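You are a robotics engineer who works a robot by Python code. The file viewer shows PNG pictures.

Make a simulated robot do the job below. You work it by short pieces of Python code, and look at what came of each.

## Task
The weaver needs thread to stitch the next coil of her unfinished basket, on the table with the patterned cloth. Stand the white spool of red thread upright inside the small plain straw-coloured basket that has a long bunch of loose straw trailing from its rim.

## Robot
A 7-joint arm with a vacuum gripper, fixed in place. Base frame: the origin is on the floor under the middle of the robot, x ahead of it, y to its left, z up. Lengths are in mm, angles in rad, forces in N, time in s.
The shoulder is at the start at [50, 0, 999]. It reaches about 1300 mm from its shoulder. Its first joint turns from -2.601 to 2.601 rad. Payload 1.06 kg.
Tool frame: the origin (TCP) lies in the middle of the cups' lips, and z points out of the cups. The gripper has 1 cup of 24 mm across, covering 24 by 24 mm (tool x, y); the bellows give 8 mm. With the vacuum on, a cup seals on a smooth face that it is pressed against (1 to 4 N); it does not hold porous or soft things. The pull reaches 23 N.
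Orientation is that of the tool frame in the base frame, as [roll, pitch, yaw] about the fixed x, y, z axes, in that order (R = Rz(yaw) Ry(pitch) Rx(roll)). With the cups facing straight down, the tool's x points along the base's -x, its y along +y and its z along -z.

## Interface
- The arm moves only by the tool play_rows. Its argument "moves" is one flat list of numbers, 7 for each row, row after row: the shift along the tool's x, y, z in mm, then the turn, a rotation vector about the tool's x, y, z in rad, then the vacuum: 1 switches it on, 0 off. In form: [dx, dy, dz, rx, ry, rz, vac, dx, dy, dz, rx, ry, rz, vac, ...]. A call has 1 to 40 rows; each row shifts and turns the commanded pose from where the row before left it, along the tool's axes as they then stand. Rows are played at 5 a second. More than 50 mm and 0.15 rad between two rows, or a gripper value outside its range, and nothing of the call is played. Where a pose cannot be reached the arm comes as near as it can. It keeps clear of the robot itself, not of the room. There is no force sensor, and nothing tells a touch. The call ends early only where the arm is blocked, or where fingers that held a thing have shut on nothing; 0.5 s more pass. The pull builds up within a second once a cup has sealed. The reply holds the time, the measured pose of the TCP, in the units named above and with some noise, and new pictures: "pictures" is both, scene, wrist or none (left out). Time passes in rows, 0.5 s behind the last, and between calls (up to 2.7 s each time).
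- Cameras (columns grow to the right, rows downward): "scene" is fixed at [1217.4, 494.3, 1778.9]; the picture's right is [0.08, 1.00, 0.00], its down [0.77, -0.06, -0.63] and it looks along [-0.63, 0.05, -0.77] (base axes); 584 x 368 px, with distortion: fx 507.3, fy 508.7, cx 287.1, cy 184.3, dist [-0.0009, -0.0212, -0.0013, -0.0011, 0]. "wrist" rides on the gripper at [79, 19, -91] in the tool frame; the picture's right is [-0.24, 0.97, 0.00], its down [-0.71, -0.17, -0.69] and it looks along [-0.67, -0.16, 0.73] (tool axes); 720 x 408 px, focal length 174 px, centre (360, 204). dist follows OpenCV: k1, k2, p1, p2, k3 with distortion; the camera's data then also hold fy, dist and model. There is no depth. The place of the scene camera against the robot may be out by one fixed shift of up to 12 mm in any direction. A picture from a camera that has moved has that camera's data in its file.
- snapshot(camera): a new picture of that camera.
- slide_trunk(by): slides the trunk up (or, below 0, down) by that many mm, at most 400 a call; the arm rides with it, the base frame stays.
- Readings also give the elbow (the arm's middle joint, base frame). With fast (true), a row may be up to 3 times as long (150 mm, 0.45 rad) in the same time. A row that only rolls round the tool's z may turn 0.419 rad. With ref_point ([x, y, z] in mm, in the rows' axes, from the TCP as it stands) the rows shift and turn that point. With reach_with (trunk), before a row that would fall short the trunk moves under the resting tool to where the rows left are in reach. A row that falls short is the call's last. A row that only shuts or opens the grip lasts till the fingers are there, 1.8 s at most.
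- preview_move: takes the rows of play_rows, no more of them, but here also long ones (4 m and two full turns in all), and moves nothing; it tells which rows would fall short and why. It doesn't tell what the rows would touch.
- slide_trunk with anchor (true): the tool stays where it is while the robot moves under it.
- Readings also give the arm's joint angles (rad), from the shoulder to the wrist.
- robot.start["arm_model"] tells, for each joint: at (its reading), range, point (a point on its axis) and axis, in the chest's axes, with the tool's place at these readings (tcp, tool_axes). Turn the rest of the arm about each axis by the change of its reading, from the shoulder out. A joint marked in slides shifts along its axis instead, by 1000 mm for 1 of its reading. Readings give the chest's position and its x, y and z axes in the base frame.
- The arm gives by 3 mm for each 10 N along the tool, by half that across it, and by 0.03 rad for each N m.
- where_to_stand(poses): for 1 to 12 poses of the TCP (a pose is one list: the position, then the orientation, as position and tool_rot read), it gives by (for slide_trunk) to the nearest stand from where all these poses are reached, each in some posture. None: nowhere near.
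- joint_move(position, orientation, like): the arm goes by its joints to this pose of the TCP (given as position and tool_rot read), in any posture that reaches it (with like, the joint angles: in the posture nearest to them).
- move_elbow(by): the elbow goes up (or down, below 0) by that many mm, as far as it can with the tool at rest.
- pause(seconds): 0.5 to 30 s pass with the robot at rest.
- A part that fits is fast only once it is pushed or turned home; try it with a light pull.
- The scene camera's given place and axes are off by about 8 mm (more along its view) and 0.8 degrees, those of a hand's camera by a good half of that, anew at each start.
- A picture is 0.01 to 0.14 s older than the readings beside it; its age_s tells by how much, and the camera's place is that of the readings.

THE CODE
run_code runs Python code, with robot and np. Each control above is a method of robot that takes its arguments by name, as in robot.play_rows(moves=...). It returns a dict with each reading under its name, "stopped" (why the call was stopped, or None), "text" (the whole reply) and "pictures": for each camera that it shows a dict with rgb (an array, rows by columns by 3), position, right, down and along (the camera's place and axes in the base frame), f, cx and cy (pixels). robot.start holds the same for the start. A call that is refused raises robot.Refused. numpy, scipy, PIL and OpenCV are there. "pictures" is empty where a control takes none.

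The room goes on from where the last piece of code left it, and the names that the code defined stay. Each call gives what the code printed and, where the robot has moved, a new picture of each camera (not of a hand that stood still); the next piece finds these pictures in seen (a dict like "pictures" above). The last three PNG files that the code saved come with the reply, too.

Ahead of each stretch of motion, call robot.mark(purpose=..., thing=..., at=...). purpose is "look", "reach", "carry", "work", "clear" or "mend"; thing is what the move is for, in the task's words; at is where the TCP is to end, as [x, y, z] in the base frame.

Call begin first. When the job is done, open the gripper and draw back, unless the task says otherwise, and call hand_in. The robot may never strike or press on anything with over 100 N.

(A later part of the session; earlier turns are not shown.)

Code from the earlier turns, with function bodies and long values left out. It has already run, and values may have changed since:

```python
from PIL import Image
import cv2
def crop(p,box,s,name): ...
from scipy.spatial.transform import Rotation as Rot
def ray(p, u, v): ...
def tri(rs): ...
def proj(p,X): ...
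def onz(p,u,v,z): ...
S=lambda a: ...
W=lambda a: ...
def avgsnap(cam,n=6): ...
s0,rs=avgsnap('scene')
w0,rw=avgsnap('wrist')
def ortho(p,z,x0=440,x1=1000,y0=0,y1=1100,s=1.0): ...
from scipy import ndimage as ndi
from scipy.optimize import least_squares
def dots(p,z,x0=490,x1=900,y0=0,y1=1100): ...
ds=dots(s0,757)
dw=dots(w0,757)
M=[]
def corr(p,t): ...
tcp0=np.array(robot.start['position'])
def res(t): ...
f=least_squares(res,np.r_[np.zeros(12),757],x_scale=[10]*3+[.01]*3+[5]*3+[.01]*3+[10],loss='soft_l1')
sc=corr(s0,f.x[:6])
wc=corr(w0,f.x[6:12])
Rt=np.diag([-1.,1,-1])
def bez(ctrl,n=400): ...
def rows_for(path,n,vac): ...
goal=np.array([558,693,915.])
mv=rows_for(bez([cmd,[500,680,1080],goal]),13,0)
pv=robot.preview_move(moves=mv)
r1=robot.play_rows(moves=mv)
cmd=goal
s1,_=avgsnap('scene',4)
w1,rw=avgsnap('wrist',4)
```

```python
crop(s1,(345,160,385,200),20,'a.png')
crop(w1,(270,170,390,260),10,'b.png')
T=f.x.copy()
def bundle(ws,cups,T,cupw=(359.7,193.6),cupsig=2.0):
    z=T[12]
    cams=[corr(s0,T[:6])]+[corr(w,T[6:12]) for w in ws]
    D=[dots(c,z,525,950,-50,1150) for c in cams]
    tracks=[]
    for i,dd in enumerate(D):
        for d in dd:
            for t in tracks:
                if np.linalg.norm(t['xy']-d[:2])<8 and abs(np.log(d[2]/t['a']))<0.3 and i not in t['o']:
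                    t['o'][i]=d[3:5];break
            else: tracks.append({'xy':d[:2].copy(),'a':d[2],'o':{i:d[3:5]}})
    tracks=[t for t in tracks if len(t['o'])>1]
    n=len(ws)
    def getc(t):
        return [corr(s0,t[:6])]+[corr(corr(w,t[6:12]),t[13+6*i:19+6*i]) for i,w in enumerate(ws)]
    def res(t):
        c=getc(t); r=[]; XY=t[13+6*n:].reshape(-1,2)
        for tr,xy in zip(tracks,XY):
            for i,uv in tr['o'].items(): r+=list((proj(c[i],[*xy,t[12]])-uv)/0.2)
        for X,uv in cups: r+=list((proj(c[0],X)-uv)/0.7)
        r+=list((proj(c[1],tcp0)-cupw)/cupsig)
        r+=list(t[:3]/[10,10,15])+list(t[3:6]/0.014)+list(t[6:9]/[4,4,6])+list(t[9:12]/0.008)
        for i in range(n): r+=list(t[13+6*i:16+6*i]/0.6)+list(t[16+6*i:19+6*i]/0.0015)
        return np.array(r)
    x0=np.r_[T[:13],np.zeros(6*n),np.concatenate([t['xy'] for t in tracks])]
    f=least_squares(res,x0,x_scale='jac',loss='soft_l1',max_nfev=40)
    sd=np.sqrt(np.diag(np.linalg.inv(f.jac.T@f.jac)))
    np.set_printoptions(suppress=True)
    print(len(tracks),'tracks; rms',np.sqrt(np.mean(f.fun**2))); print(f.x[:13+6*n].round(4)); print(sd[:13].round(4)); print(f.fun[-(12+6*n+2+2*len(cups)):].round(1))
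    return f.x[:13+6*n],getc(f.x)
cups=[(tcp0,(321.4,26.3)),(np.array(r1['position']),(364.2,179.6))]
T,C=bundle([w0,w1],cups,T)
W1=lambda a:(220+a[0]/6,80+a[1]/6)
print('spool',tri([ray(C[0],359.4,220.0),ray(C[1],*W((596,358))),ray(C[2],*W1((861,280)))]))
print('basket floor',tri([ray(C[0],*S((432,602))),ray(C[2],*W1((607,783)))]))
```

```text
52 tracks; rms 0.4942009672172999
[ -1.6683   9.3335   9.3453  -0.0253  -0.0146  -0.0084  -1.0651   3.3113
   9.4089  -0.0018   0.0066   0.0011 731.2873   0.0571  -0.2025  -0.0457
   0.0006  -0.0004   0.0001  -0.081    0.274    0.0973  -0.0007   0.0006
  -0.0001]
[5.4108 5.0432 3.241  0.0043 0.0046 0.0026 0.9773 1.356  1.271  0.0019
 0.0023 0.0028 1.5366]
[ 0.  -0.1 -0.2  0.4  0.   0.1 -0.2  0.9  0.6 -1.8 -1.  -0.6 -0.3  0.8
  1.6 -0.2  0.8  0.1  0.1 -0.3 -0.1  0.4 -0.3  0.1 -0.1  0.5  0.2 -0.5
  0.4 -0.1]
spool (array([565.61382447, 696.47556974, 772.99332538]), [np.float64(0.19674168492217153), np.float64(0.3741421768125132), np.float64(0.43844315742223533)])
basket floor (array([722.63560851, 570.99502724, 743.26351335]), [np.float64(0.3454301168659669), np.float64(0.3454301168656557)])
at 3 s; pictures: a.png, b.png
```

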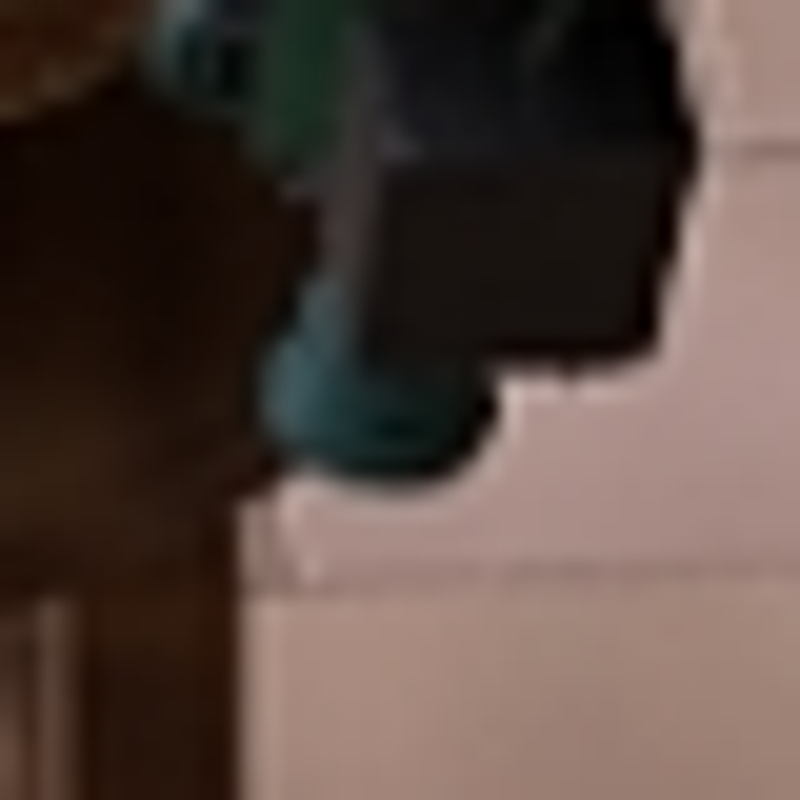

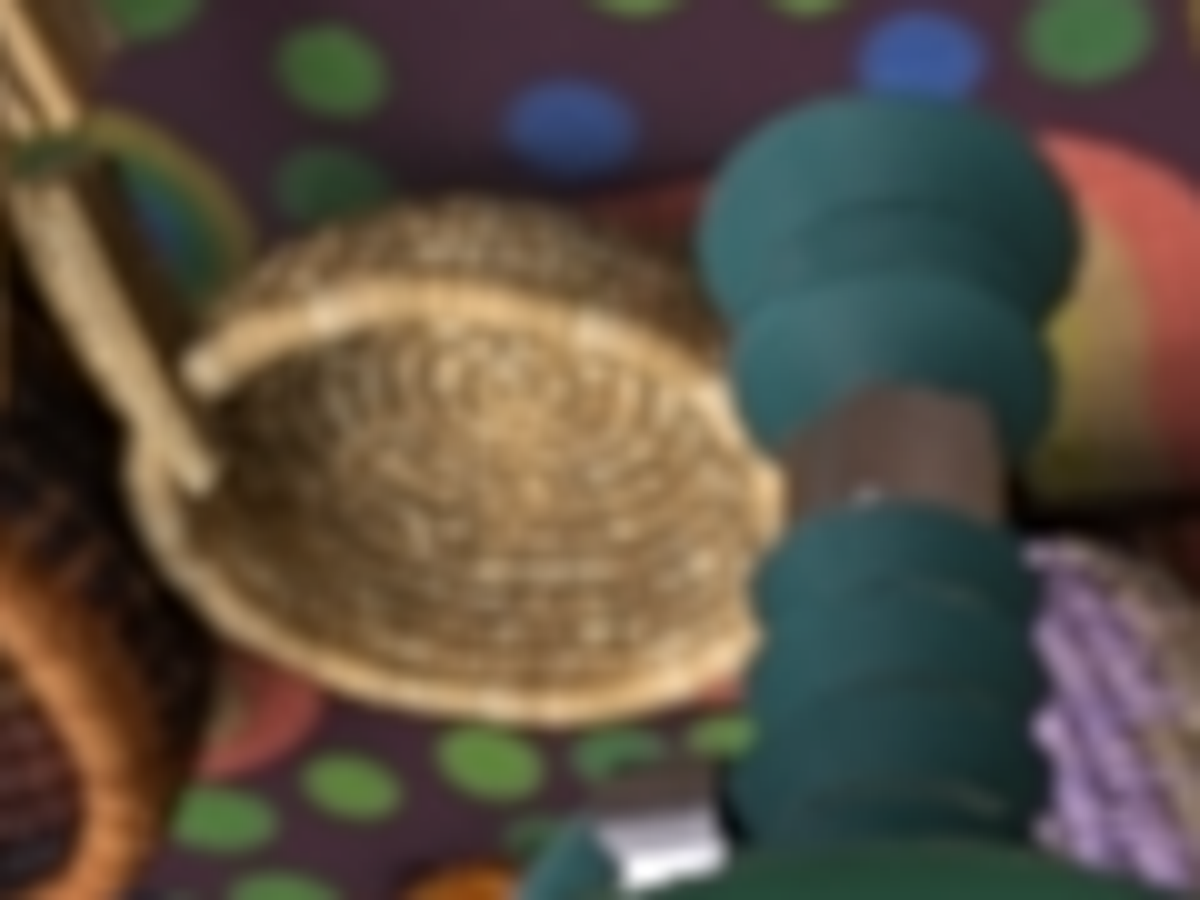

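```python
def fitcircle(obs,x0,flat=False):
    def nv(t): return np.array([0,0,1.]) if flat else np.array([np.cos(t[5])*np.cos(t[4]),np.cos(t[5])*np.sin(t[4]),np.sin(t[5])])
    def pts(t):
        n=nv(t); a=np.cross(n,[1,0,0.]); a/=np.linalg.norm(a); b=np.cross(n,a); th=np.linspace(0,2*np.pi,3000)[:,None]
        return t[:3]+t[3]*(np.cos(th)*a+np.sin(th)*b)
    rs=[ray(c,*uv) for c,uv in obs]
    def res(t):
        Q=pts(t); return [np.linalg.norm(np.cross(Q-o,d),axis=1).min() for o,d in rs]
    f=least_squares(res,x0,diff_step=1e-4); print(f.x.round(2),nv(f.x).round(2),np.round(f.fun,1)); return pts(f.x)
obs=[(C[0],S(a)) for a in [(780,385),(730,400),(690,455),(660,530),(635,620),(622,720),(618,820),(815,420),(838,500),(848,600),(847,700),(838,820)]]
obs+=[(C[0],(a/3,b/3)) for a,b in [(1030,980),(1040,1060),(1052,1100),(1135,960),(1118,1050),(1095,1100)]]
obs+=[(C[1],(240+a/5,100+b/5)) for a,b in [(775,672),(757,700),(757,750),(770,795),(800,690),(825,740),(848,800),(865,870),(868,930)]]
Qp=fitcircle(obs,[830,660,850,120,-1.6,0.3])
print(Qp[::125].round(0))
obs=[(C[0],S(a)) for a in [(410,407),(480,415),(550,450),(595,510),(602,570),(575,640),(520,690),(440,712),(360,695),(300,640),(272,560),(280,500)]]
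obs+=[(C[2],(270+a/10,170+b/10)) for a,b in [(325,315),(430,295),(590,335),(710,400),(765,490),(700,670),(560,710),(400,690),(250,630),(165,540)]]
Qb=fitcircle(obs,[723,571,780,60],True)
obs=[(C[0],(a/3,b/3)) for a,b in [(690,715),(600,745),(545,850),(580,935),(680,970),(780,935),(828,840),(790,745)]]
obs+=[(C[2],W1(a)) for a in [(20,700),(150,760),(290,860),(370,980),(340,1080),(200,1130),(30,1105)]]
Qo=fitcircle(obs,[720,390,820,100],True)
```

```text
[826.79 649.98 860.77 108.11  -1.69   0.23] [-0.12 -0.97  0.23] [0.8 0.  1.  1.1 1.8 0.9 0.1 0.  0.2 0.  0.4 2.  0.7 3.2 1.  1.9 0.6 2.1
 2.5 2.3 3.6 2.2 3.3 2.2 1.7 0.  3.4]
[[827. 675. 966.]
 [799. 677. 962.]
 [773. 677. 950.]
 [751. 676. 933.]
 [734. 673. 911.]
 [723. 668. 885.]
 [719. 662. 858.]
 [723. 656. 831.]
 [734. 648. 806.]
 [751. 641. 784.]
 [773. 635. 768.]
 [799. 629. 758.]
 [827. 625. 755.]
 [855. 623. 760.]
 [881. 623. 771.]
 [903. 624. 788.]
 [920. 627. 811.]
 [931. 632. 836.]
 [934. 638. 864.]
 [930. 644. 891.]
 [920. 652. 916.]
 [903. 659. 937.]
 [880. 665. 953.]
 [854. 671. 963.]]
[721.11 570.91 779.45  59.64] [0. 0. 1.] [0.2 1.  0.2 1.2 0.4 0.4 0.1 0.9 1.  1.1 1.8 0.8 0.4 1.8 0.2 0.  2.3 0.1
 0.3 0.9 0.9 2. ]
[707.96 394.79 795.97 102.4 ] [0. 0. 1.] [ 4.1  2.1  2.2  0.6  1.2  0.2  3.   2.1 11.5  6.2  0.2  5.   1.   8.8
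  6.7]
at 3 s; pictures: none, as the robot has not moved
```

```python
off=np.array([0.3,0.6,0.0])  # commanded minus measured so far
goal=np.array([565.6,696.5,797.])+off
mv=rows_for(bez([cmd,[goal[0],goal[1],870],goal]),6,0)
r2=robot.play_rows(moves=mv); cmd=goal; print(r2['text'])
s2,_=avgsnap('scene',4); w2,rw=avgsnap('wrist',4)
print(w2['position'])
crop(s2,(320,170,400,250),10,'a.png')
crop(w2,(290,120,430,240),8,'b.png')
```

```text
time: 4.7
position: [565.3, 695.1, 796.3]
tool_rot: [-3.141, 0.002, 3.141]
joint angles: [-0.934, 1.56, 0.194, 0.194, 0.0, -1.56, 0.934]
elbow: [506.1, 616.2, 994.0]
joints allow a turn about the tool's z of: [1.92, -3.84]
trunk travel left (down, up): [-494.0, 216.0]
chest position: [-0.6, 1.3, 999.3]
chest axes: [[1.0, 0.0, 0.0], [0.0, 1.0, -0.0002], [0.0, 0.0002, 1.0]]
[487.2 715.8 887.4]
at 5 s; pictures: scene, wrist, a.png, b.png
```

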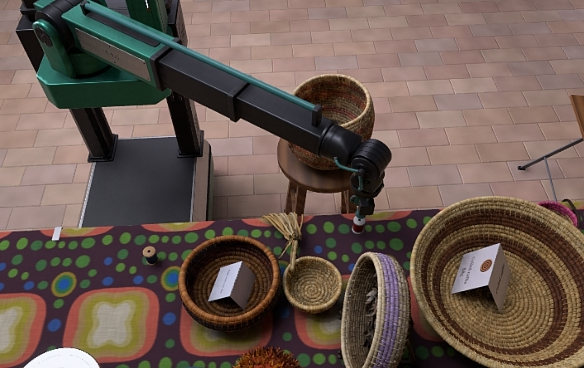

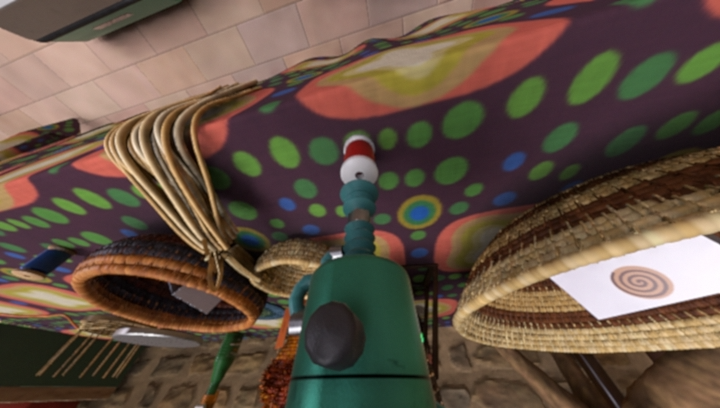

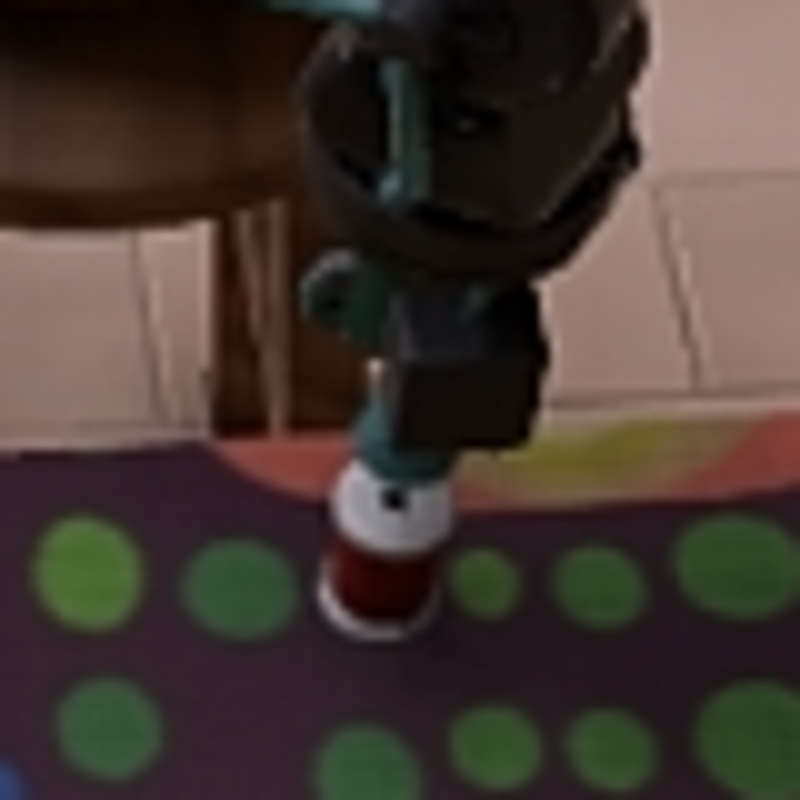

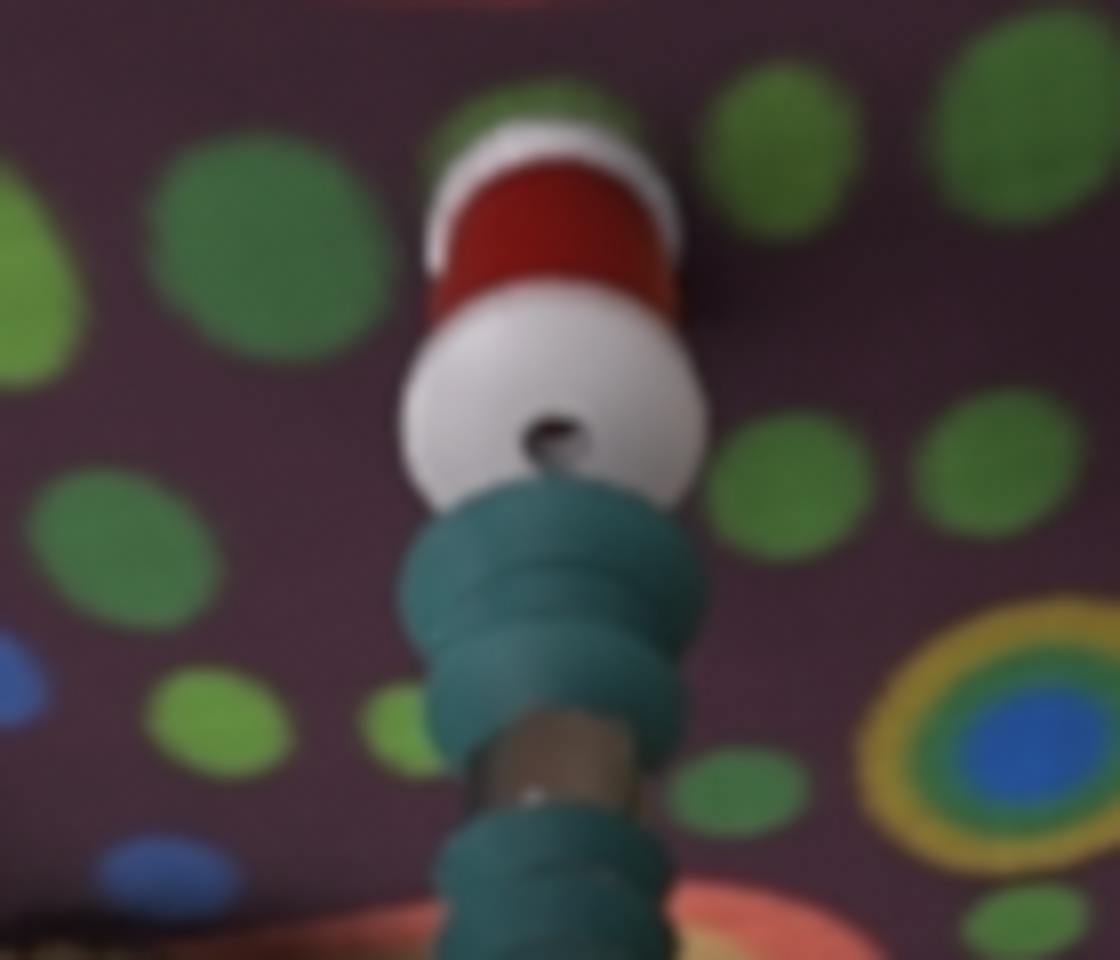

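```python
T,C=bundle([w0,w1,w2],cups,T,(359.0,195.3),0.8)
W2=lambda a:(290+a[0]/8,120+a[1]/8)
sp,e=tri([ray(C[0],359.4,220.0),ray(C[1],*W((596,358))),ray(C[2],*W1((861,280))),ray(C[3],*W2((557,442)))]); print('spool',sp,e)
print('basket floor',tri([ray(C[0],*S((432,602))),ray(C[2],270+51.0,170+39.5)]))
# cup position in the same camera
for d in (110,112,114):
    o,dr=ray(C[3],359.0,195.3); print('cup',d,o+dr*d)
im=Image.fromarray(w2['rgb'].astype(np.uint8)).crop((290,120,430,240)).resize((1120,960),Image.BICUBIC); a=np.array(im)
def circ(c,r): 
    th=np.linspace(0,2*np.pi,60); return np.array(c)+r*np.stack([np.cos(th),np.sin(th),0*th],1)
o,dr=ray(C[3],359.0,195.3)
for Q,col in ((circ(sp,14.5),(255,0,0)),(circ([sp[0],sp[1],T[12]],14.5),(0,255,255)),(circ(o+dr*112,12),(255,255,0))):
    for X in Q:
        uv=(proj(C[3],X)-[290,120])*8; cv2.circle(a,(int(uv[0]),int(uv[1])),2,col,-1)
Image.fromarray(a).save('a.png')
```

```text
61 tracks; rms 0.7869281529270999
[  1.3321  10.7722   7.6535  -0.0242  -0.0174  -0.0078  -0.595    2.2053
   9.2804  -0.0006   0.0052   0.001  729.9559   0.201    0.0057  -0.0795
  -0.0002  -0.0007   0.0002  -0.3948   0.5487   0.7895  -0.0009   0.0009
  -0.0005   0.1286  -0.4642  -0.4283   0.0013  -0.       0.0003]
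[4.4156 3.8778 2.8128 0.0032 0.0036 0.0025 0.6607 0.708  1.2097 0.0016
 0.0022 0.0025 1.1696]
[-0.1  0.1 -0.3  0.1  0.1  0.1  0.1  1.1  0.5 -1.7 -1.2 -0.6 -0.1  0.6
  1.5 -0.1  0.6  0.1  0.3  0.  -0.1 -0.1 -0.4  0.1 -0.7  0.9  1.3 -0.6
  0.6 -0.3  0.2 -0.8 -0.7  0.9 -0.   0.2]
spool [565.40828526 696.50277335 772.05584312] [np.float64(0.29592854443096056), np.float64(0.7439600699653454), np.float64(0.16750422739900442), np.float64(0.7479056247150592)]
basket floor (array([721.38567391, 570.74313329, 739.7957649 ]), [np.float64(0.66279239946028), np.float64(0.6627923994601128)])
cup 110 [563.54206932 696.85426701 798.40503759]
cup 112 [564.8023835  696.54936273 796.88232896]
cup 114 [566.06269768 696.24445846 795.35962034]
at 5 s; pictures: a.png
```

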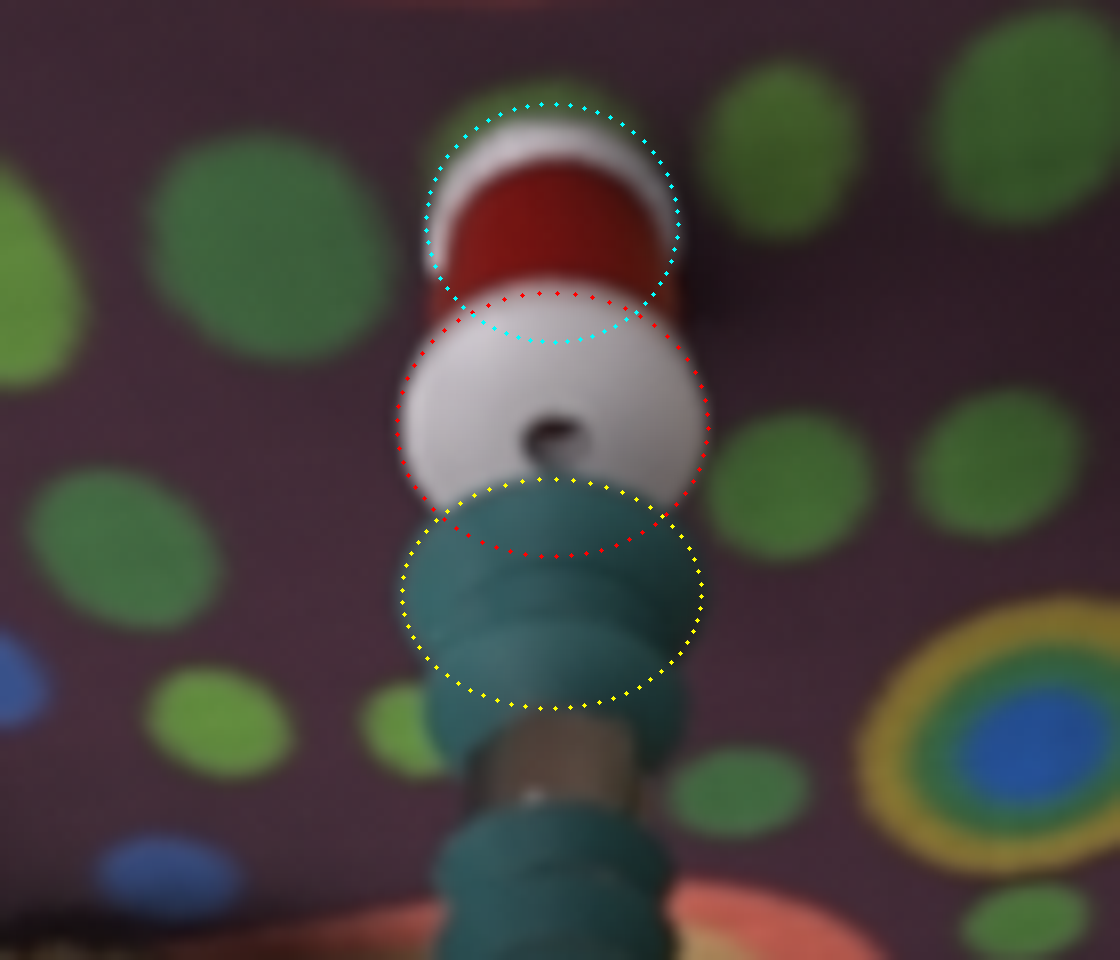

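```python
goal=cmd+[0.4,0,-28.0]
robot.mark(purpose="reach",thing="white spool of red thread",at=[565.5,696.5,769])
mv=rows_for(bez([cmd,goal]),5,0); mv[-1]=1.0
mv+=[0,0,0,0,0,0,1]*2
r3=robot.play_rows(moves=mv); cmd=goal; print(r3['text'])
s3,_=avgsnap('scene',3); w3,rw=avgsnap('wrist',3)
crop(s3,(320,170,400,250),10,'a.png')
crop(w3,(290,120,430,240),8,'b.png')
```

```text
time: 6.2
position: [565.7, 696.8, 769.0]
tool_rot: [-3.141, 0.002, 3.141]
joint angles: [-0.932, 1.529, 0.194, 0.194, 0.0, -1.529, 0.932]
elbow: [508.0, 616.8, 963.9]
joints allow a turn about the tool's z of: [1.92, -3.84]
trunk travel left (down, up): [-494.0, 216.0]
chest position: [-0.8, 1.0, 999.3]
chest axes: [[1.0, 0.0001, 0.0002], [-0.0001, 1.0, 0.0001], [-0.0002, -0.0001, 1.0]]
at 6 s; pictures: scene, wrist, a.png, b.png
```

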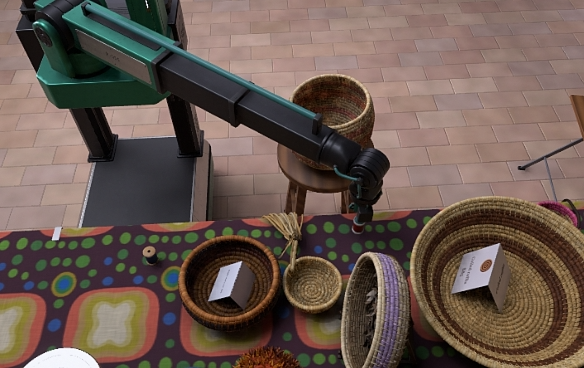

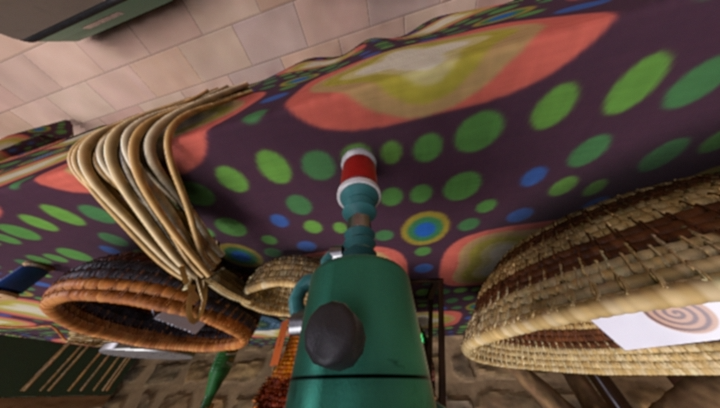

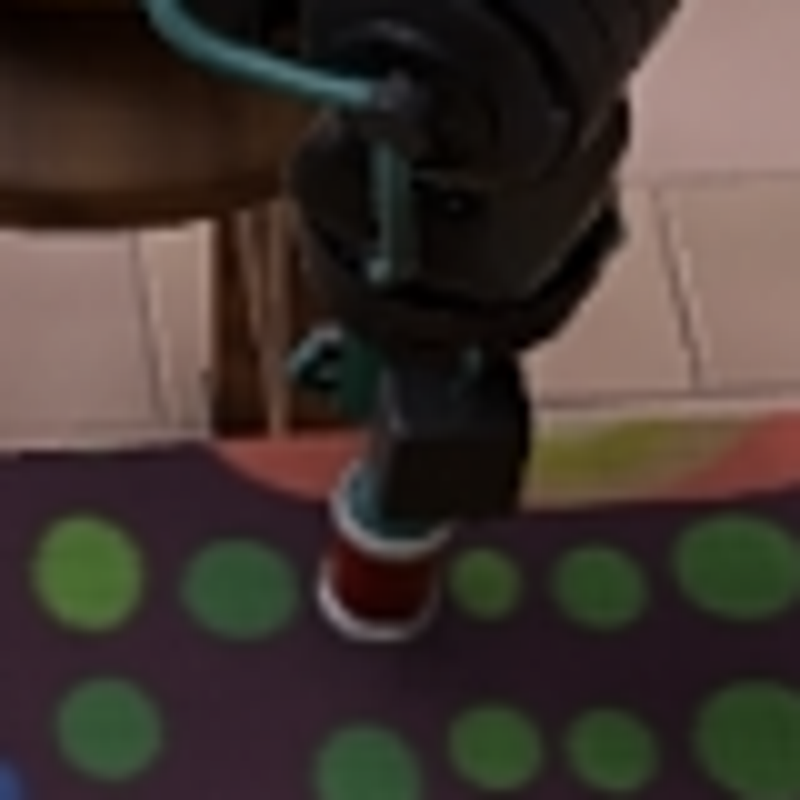

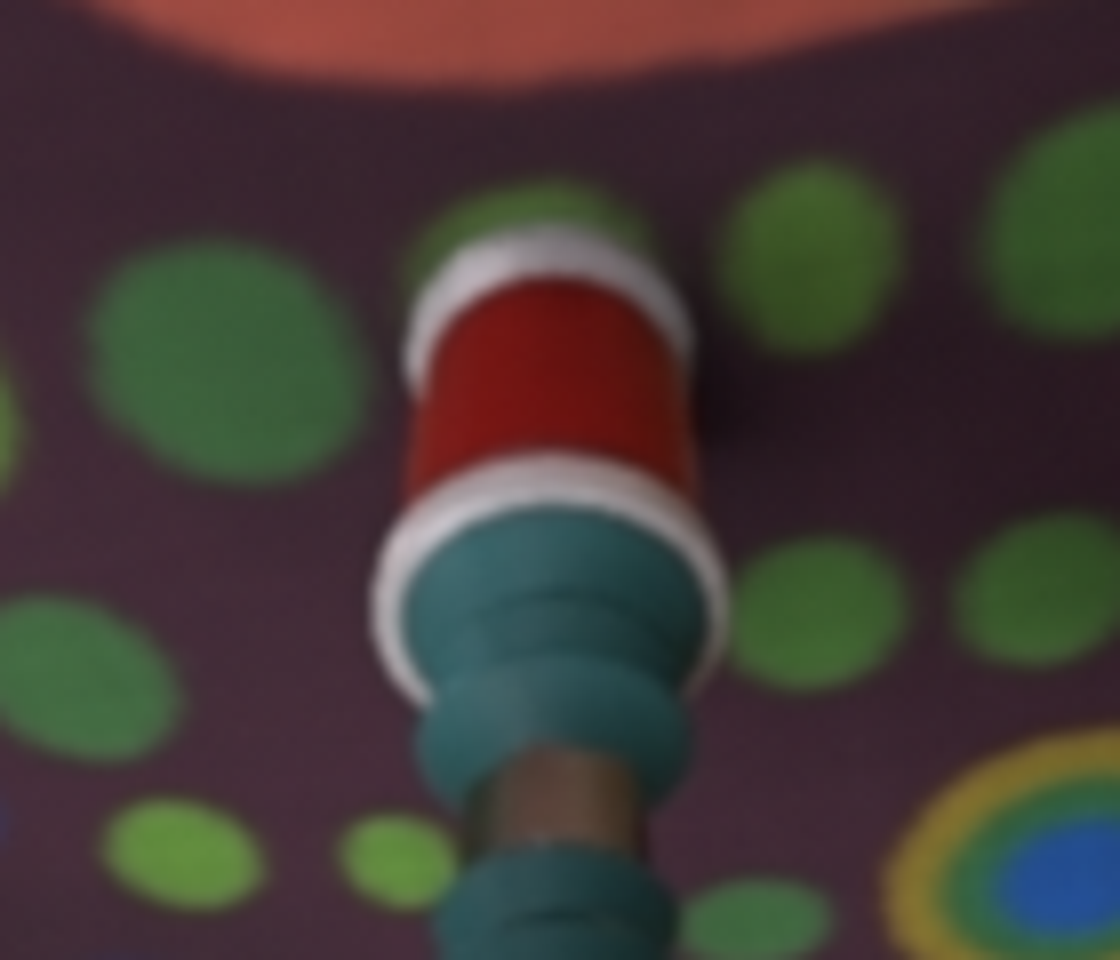

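```python
robot.mark(purpose="carry",thing="white spool of red thread",at=[721.5,571,778])
goal=cmd+[3,-3,55.0]
mv=rows_for(bez([cmd,cmd+[0,0,35],goal]),5,1)
r4=robot.play_rows(moves=mv); cmd=goal; print(r4['text'])
s4,_=avgsnap('scene',3); w4,rw=avgsnap('wrist',3)
crop(s4,(320,170,400,250),10,'a.png')
crop(w4,(290,120,430,240),8,'b.png')
```

```text
time: 7.6
position: [568.6, 693.0, 824.9]
tool_rot: [-3.141, 0.002, 3.141]
joint angles: [-0.929, 1.592, 0.194, 0.194, 0.0, -1.593, 0.927]
elbow: [508.9, 616.2, 1013.4]
joints allow a turn about the tool's z of: [2.094, -3.84]
trunk travel left (down, up): [-494.0, 216.0]
chest position: [-0.7, 1.2, 999.3]
chest axes: [[1.0, 0.0, 0.0001], [0.0, 1.0, -0.0001], [-0.0001, 0.0001, 1.0]]
at 8 s; pictures: scene, wrist, a.png, b.png
```

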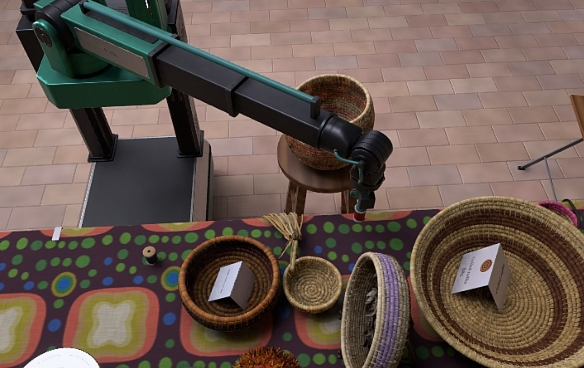

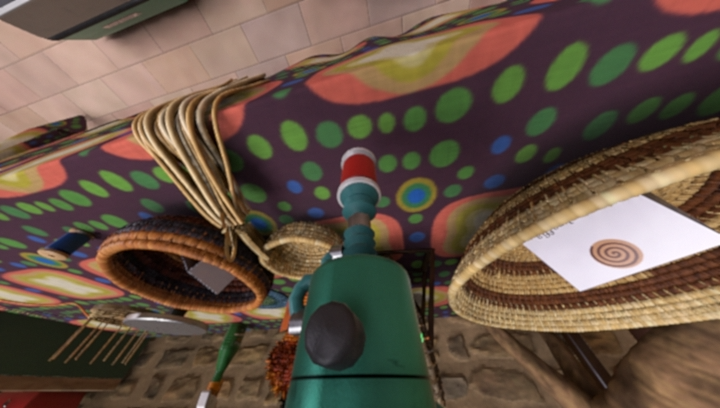

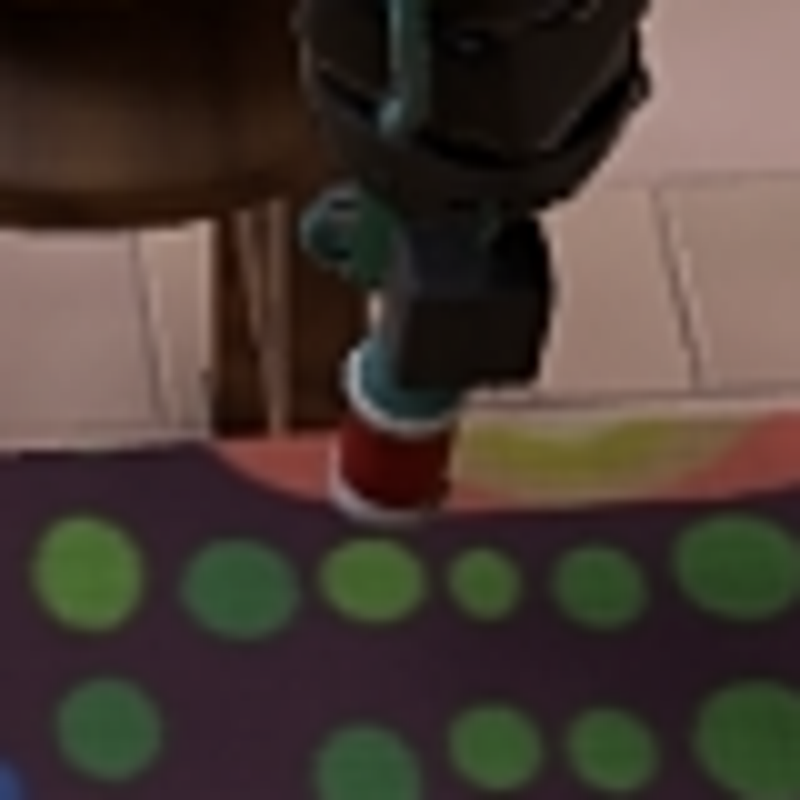

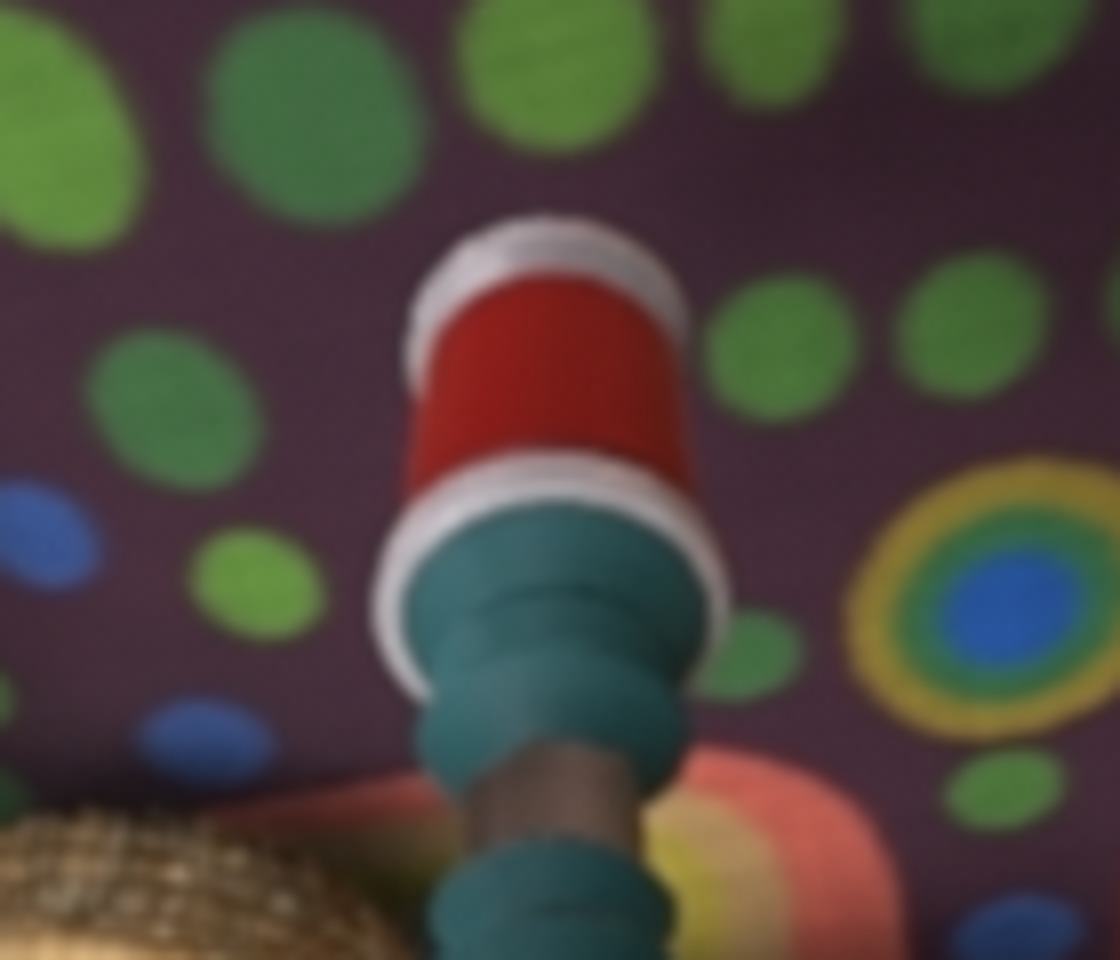

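```python
goal=np.array([721.5,571.0,862.])+[0.5,0.7,0]
path=bez([cmd,[575,670,875],[650,575,895],goal])
mv=rows_for(path,10,1)
print(robot.preview_move(moves=mv)['text'])
r5=robot.play_rows(moves=mv); cmd=goal; print(r5['text'])
s5,_=avgsnap('scene',3); w5,rw=avgsnap('wrist',5)
crop(s5,(250,190,410,330),6,'a.png')
crop(w5,(280,80,440,230),7,'b.png')
```

```text
every row is in reach
time: 10.0
position: [721.9, 569.4, 862.9]
tool_rot: [-3.141, 0.002, 3.141]
joint angles: [-0.702, 1.635, 0.201, 0.201, 0.0, -1.635, 0.702]
elbow: [647.2, 507.1, 1048.4]
joints allow a turn about the tool's z of: [2.269, -3.665]
trunk travel left (down, up): [-494.0, 216.0]
chest position: [-0.6, 1.2, 999.3]
chest axes: [[1.0, 0.0, 0.0], [0.0, 1.0, -0.0001], [0.0, 0.0001, 1.0]]
at 10 s; pictures: scene, wrist, a.png, b.png
```

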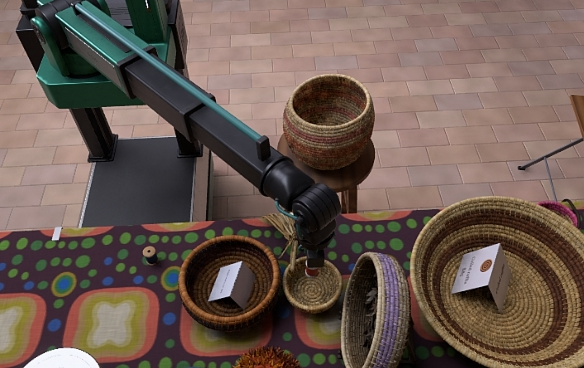

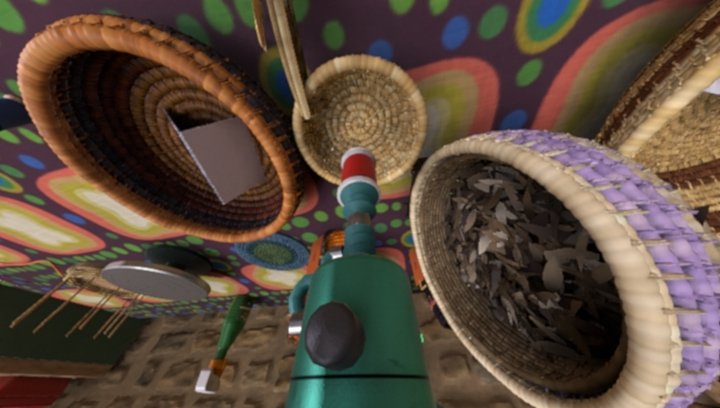

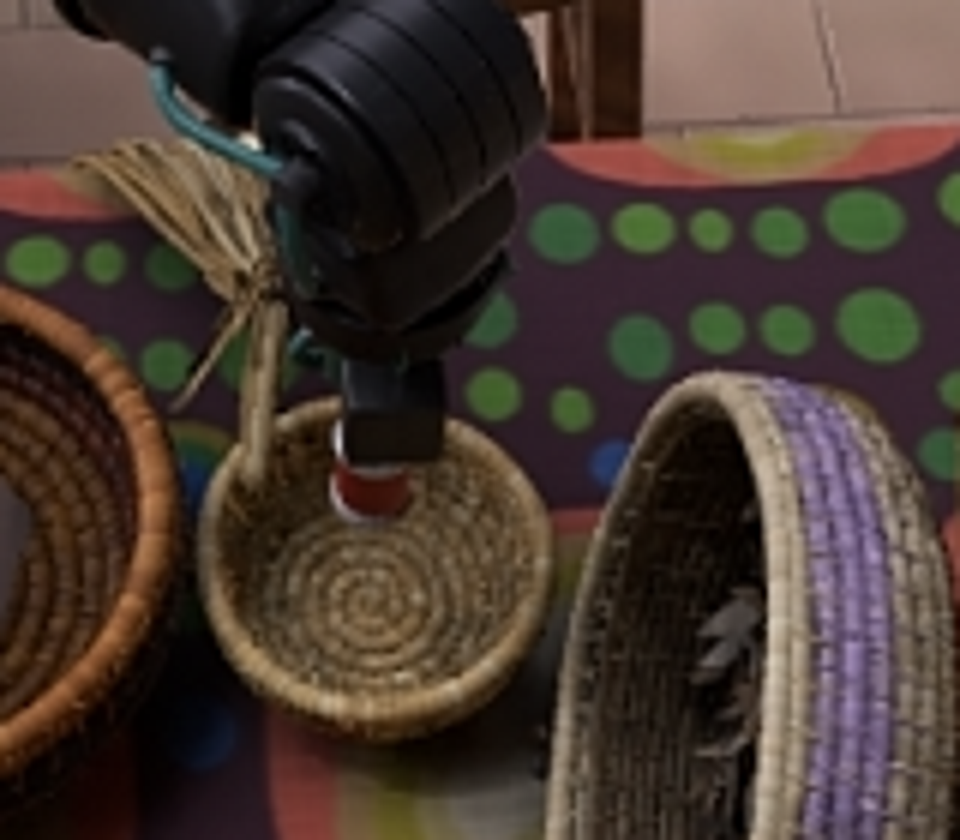

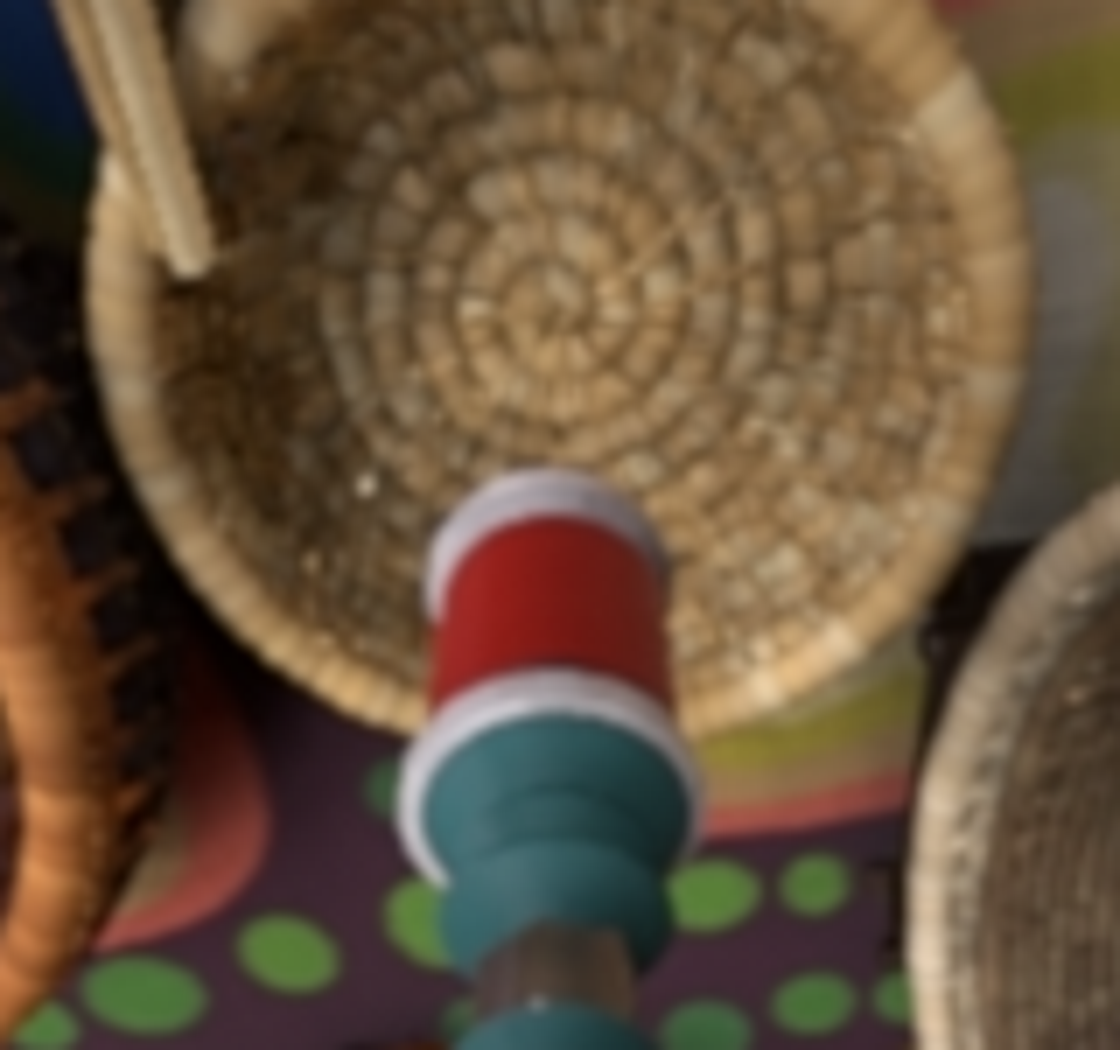

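```python
T,C=bundle([w0,w1,w2,w5],cups,T,(359.0,195.3),0.8)
print('spool',tri([ray(C[0],359.4,220.0),ray(C[1],*W((596,358))),ray(C[2],*W1((861,280))),ray(C[3],*W2((557,442)))]))
print('floor',tri([ray(C[0],*S((432,602))),ray(C[4],280+560/7,80+300/7)]))
def hp(o):
    g=o.mean(2); return ndi.gaussian_filter(g,1.5)-ndi.gaussian_filter(g,8)
xx,yy=np.meshgrid(np.arange(160)*.5-40,np.arange(160)*.5-40,indexing='ij'); rr=np.hypot(xx,yy)
for z in np.arange(732,748,1.):
    a=hp(ortho(C[0],z,681.5,761.5,531,611,.5)); b=hp(ortho(C[4],z,681.5,761.5,531,611,.5))
    print(z,[round(np.corrcoef(a[m],b[m])[0,1],2) for m in (rr<14,(rr>14)&(rr<24),(rr>24)&(rr<32),(rr>32)&(rr<40))])
Image.fromarray(np.hstack([ortho(C[i],739,651.5,791.5,501,641,.25) for i in (0,4)]).astype(np.uint8)).save('a.png')
o,dr=ray(C[4],359.0,195.3); print('cup',o+dr*112.5, cmd)
```

```text
71 tracks; rms 0.7734999492349005
[  1.5169  12.0505   6.8401  -0.0232  -0.0176  -0.0076  -0.5688   2.1823
   9.039   -0.0006   0.0049   0.0011 729.9152   0.1869   0.0166  -0.1559
  -0.0004  -0.0006   0.0002  -0.4515   0.7559   0.9547  -0.0008   0.0011
  -0.0004   0.0579  -0.3302  -0.2105   0.0014   0.0002   0.0004   0.1138
  -0.1595  -0.1103   0.      -0.0004  -0.0001]
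[3.3282 3.3929 2.1778 0.0028 0.0027 0.0018 0.6475 0.6879 1.1681 0.0013
 0.0017 0.0019 1.0859]
[-0.1  0.3 -0.3 -0.   0.1  0.1  0.2  1.2  0.5 -1.7 -1.3 -0.5 -0.1  0.5
  1.5 -0.1  0.6  0.1  0.3  0.  -0.3 -0.2 -0.4  0.1 -0.8  1.3  1.6 -0.5
  0.7 -0.3  0.1 -0.6 -0.4  0.9  0.1  0.2  0.2 -0.3 -0.2  0.  -0.3 -0. ]
spool (array([565.53717071, 696.44657172, 772.02563023]), [np.float64(0.30142774194604566), np.float64(0.7391529274385147), np.float64(0.1644077053394927), np.float64(0.7377609675709078)])
floor (array([719.91779377, 571.13109687, 735.75611778]), [np.float64(0.34639282249044134), np.float64(0.3463928224904813)])
732.0 [np.float64(-0.28), np.float64(-0.22), np.float64(-0.12), np.float64(-0.04)]
733.0 [np.float64(-0.27), np.float64(-0.2), np.float64(-0.12), np.float64(-0.06)]
734.0 [np.float64(-0.14), np.float64(-0.08), np.float64(-0.0), np.float64(-0.07)]
735.0 [np.float64(0.08), np.float64(0.14), np.float64(0.21), np.float64(-0.04)]
736.0 [np.float64(0.35), np.float64(0.38), np.float64(0.46), np.float64(0.01)]
737.0 [np.float64(0.6), np.float64(0.59), np.float64(0.65), np.float64(0.08)]
738.0 [np.float64(0.75), np.float64(0.69), np.float64(0.7), np.float64(0.15)]
739.0 [np.float64(0.75), np.float64(0.68), np.float64(0.61), np.float64(0.18)]
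740.0 [np.float64(0.59), np.float64(0.54), np.float64(0.42), np.float64(0.18)]
741.0 [np.float64(0.33), np.float64(0.32), np.float64(0.2), np.float64(0.14)]
742.0 [np.float64(0.06), np.float64(0.11), np.float64(0.02), np.float64(0.09)]
743.0 [np.float64(-0.15), np.float64(-0.03), np.float64(-0.1), np.float64(0.05)]
744.0 [np.float64(-0.25), np.float64(-0.08), np.float64(-0.12), np.float64(0.03)]
745.0 [np.float64(-0.25), np.float64(-0.04), np.float64(-0.08), np.float64(0.02)]
746.0 [np.float64(-0.18), np.float64(0.03), np.float64(-0.01), np.float64(0.03)]
747.0 [np.float64(-0.08), np.float64(0.1), np.float64(0.07), np.float64(0.05)]
cup [721.99870373 569.00234138 863.47781205] [722.  571.7 862. ]
at 10 s; pictures: a.png
```

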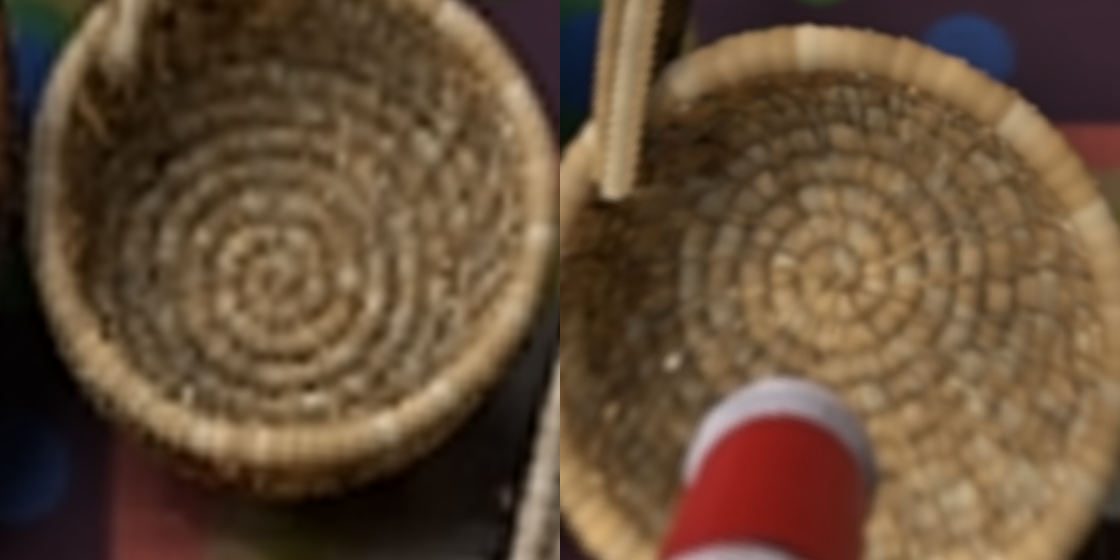

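```python
goal=np.array([721.2,572.2,776.5])
mv=rows_for(bez([cmd,goal]),7,1)
r6=robot.play_rows(moves=mv); cmd=goal; print(r6['text'])
s6,_=avgsnap('scene',3); w6,rw=avgsnap('wrist',4)
crop(s6,(250,190,410,330),6,'a.png')
ims=[np.array(Image.fromarray(w['rgb'].astype(np.uint8)).crop((325,130,395,245)).resize((490,805),Image.BICUBIC)) for w in (w3,w5,w6)]
Image.fromarray(np.hstack(ims)).save('b.png')
for w in (w3,w4,w5,w6):
    col=w['rgb'][:,356:363,0].mean(1); g=-np.diff(col)[179:189]; g=np.clip(g,0,None)**2; print((g*(np.arange(179,189)+1)).sum()/g.sum())
```

```text
time: 11.6
position: [720.7, 569.0, 779.5]
tool_rot: [-3.141, 0.003, 3.141]
joint angles: [-0.705, 1.539, 0.201, 0.201, -0.002, -1.539, 0.705]
elbow: [643.6, 508.3, 974.2]
joints allow a turn about the tool's z of: [2.269, -3.665]
trunk travel left (down, up): [-494.0, 216.0]
chest position: [-1.3, 0.4, 998.5]
chest axes: [[1.0, 0.0, 0.0006], [0.0, 1.0, 0.0004], [-0.0006, -0.0004, 1.0]]
183.13345712862622
182.60968851054983
181.93899435380078
181.44970376873766
at 12 s; pictures: scene, wrist, a.png, b.png
```

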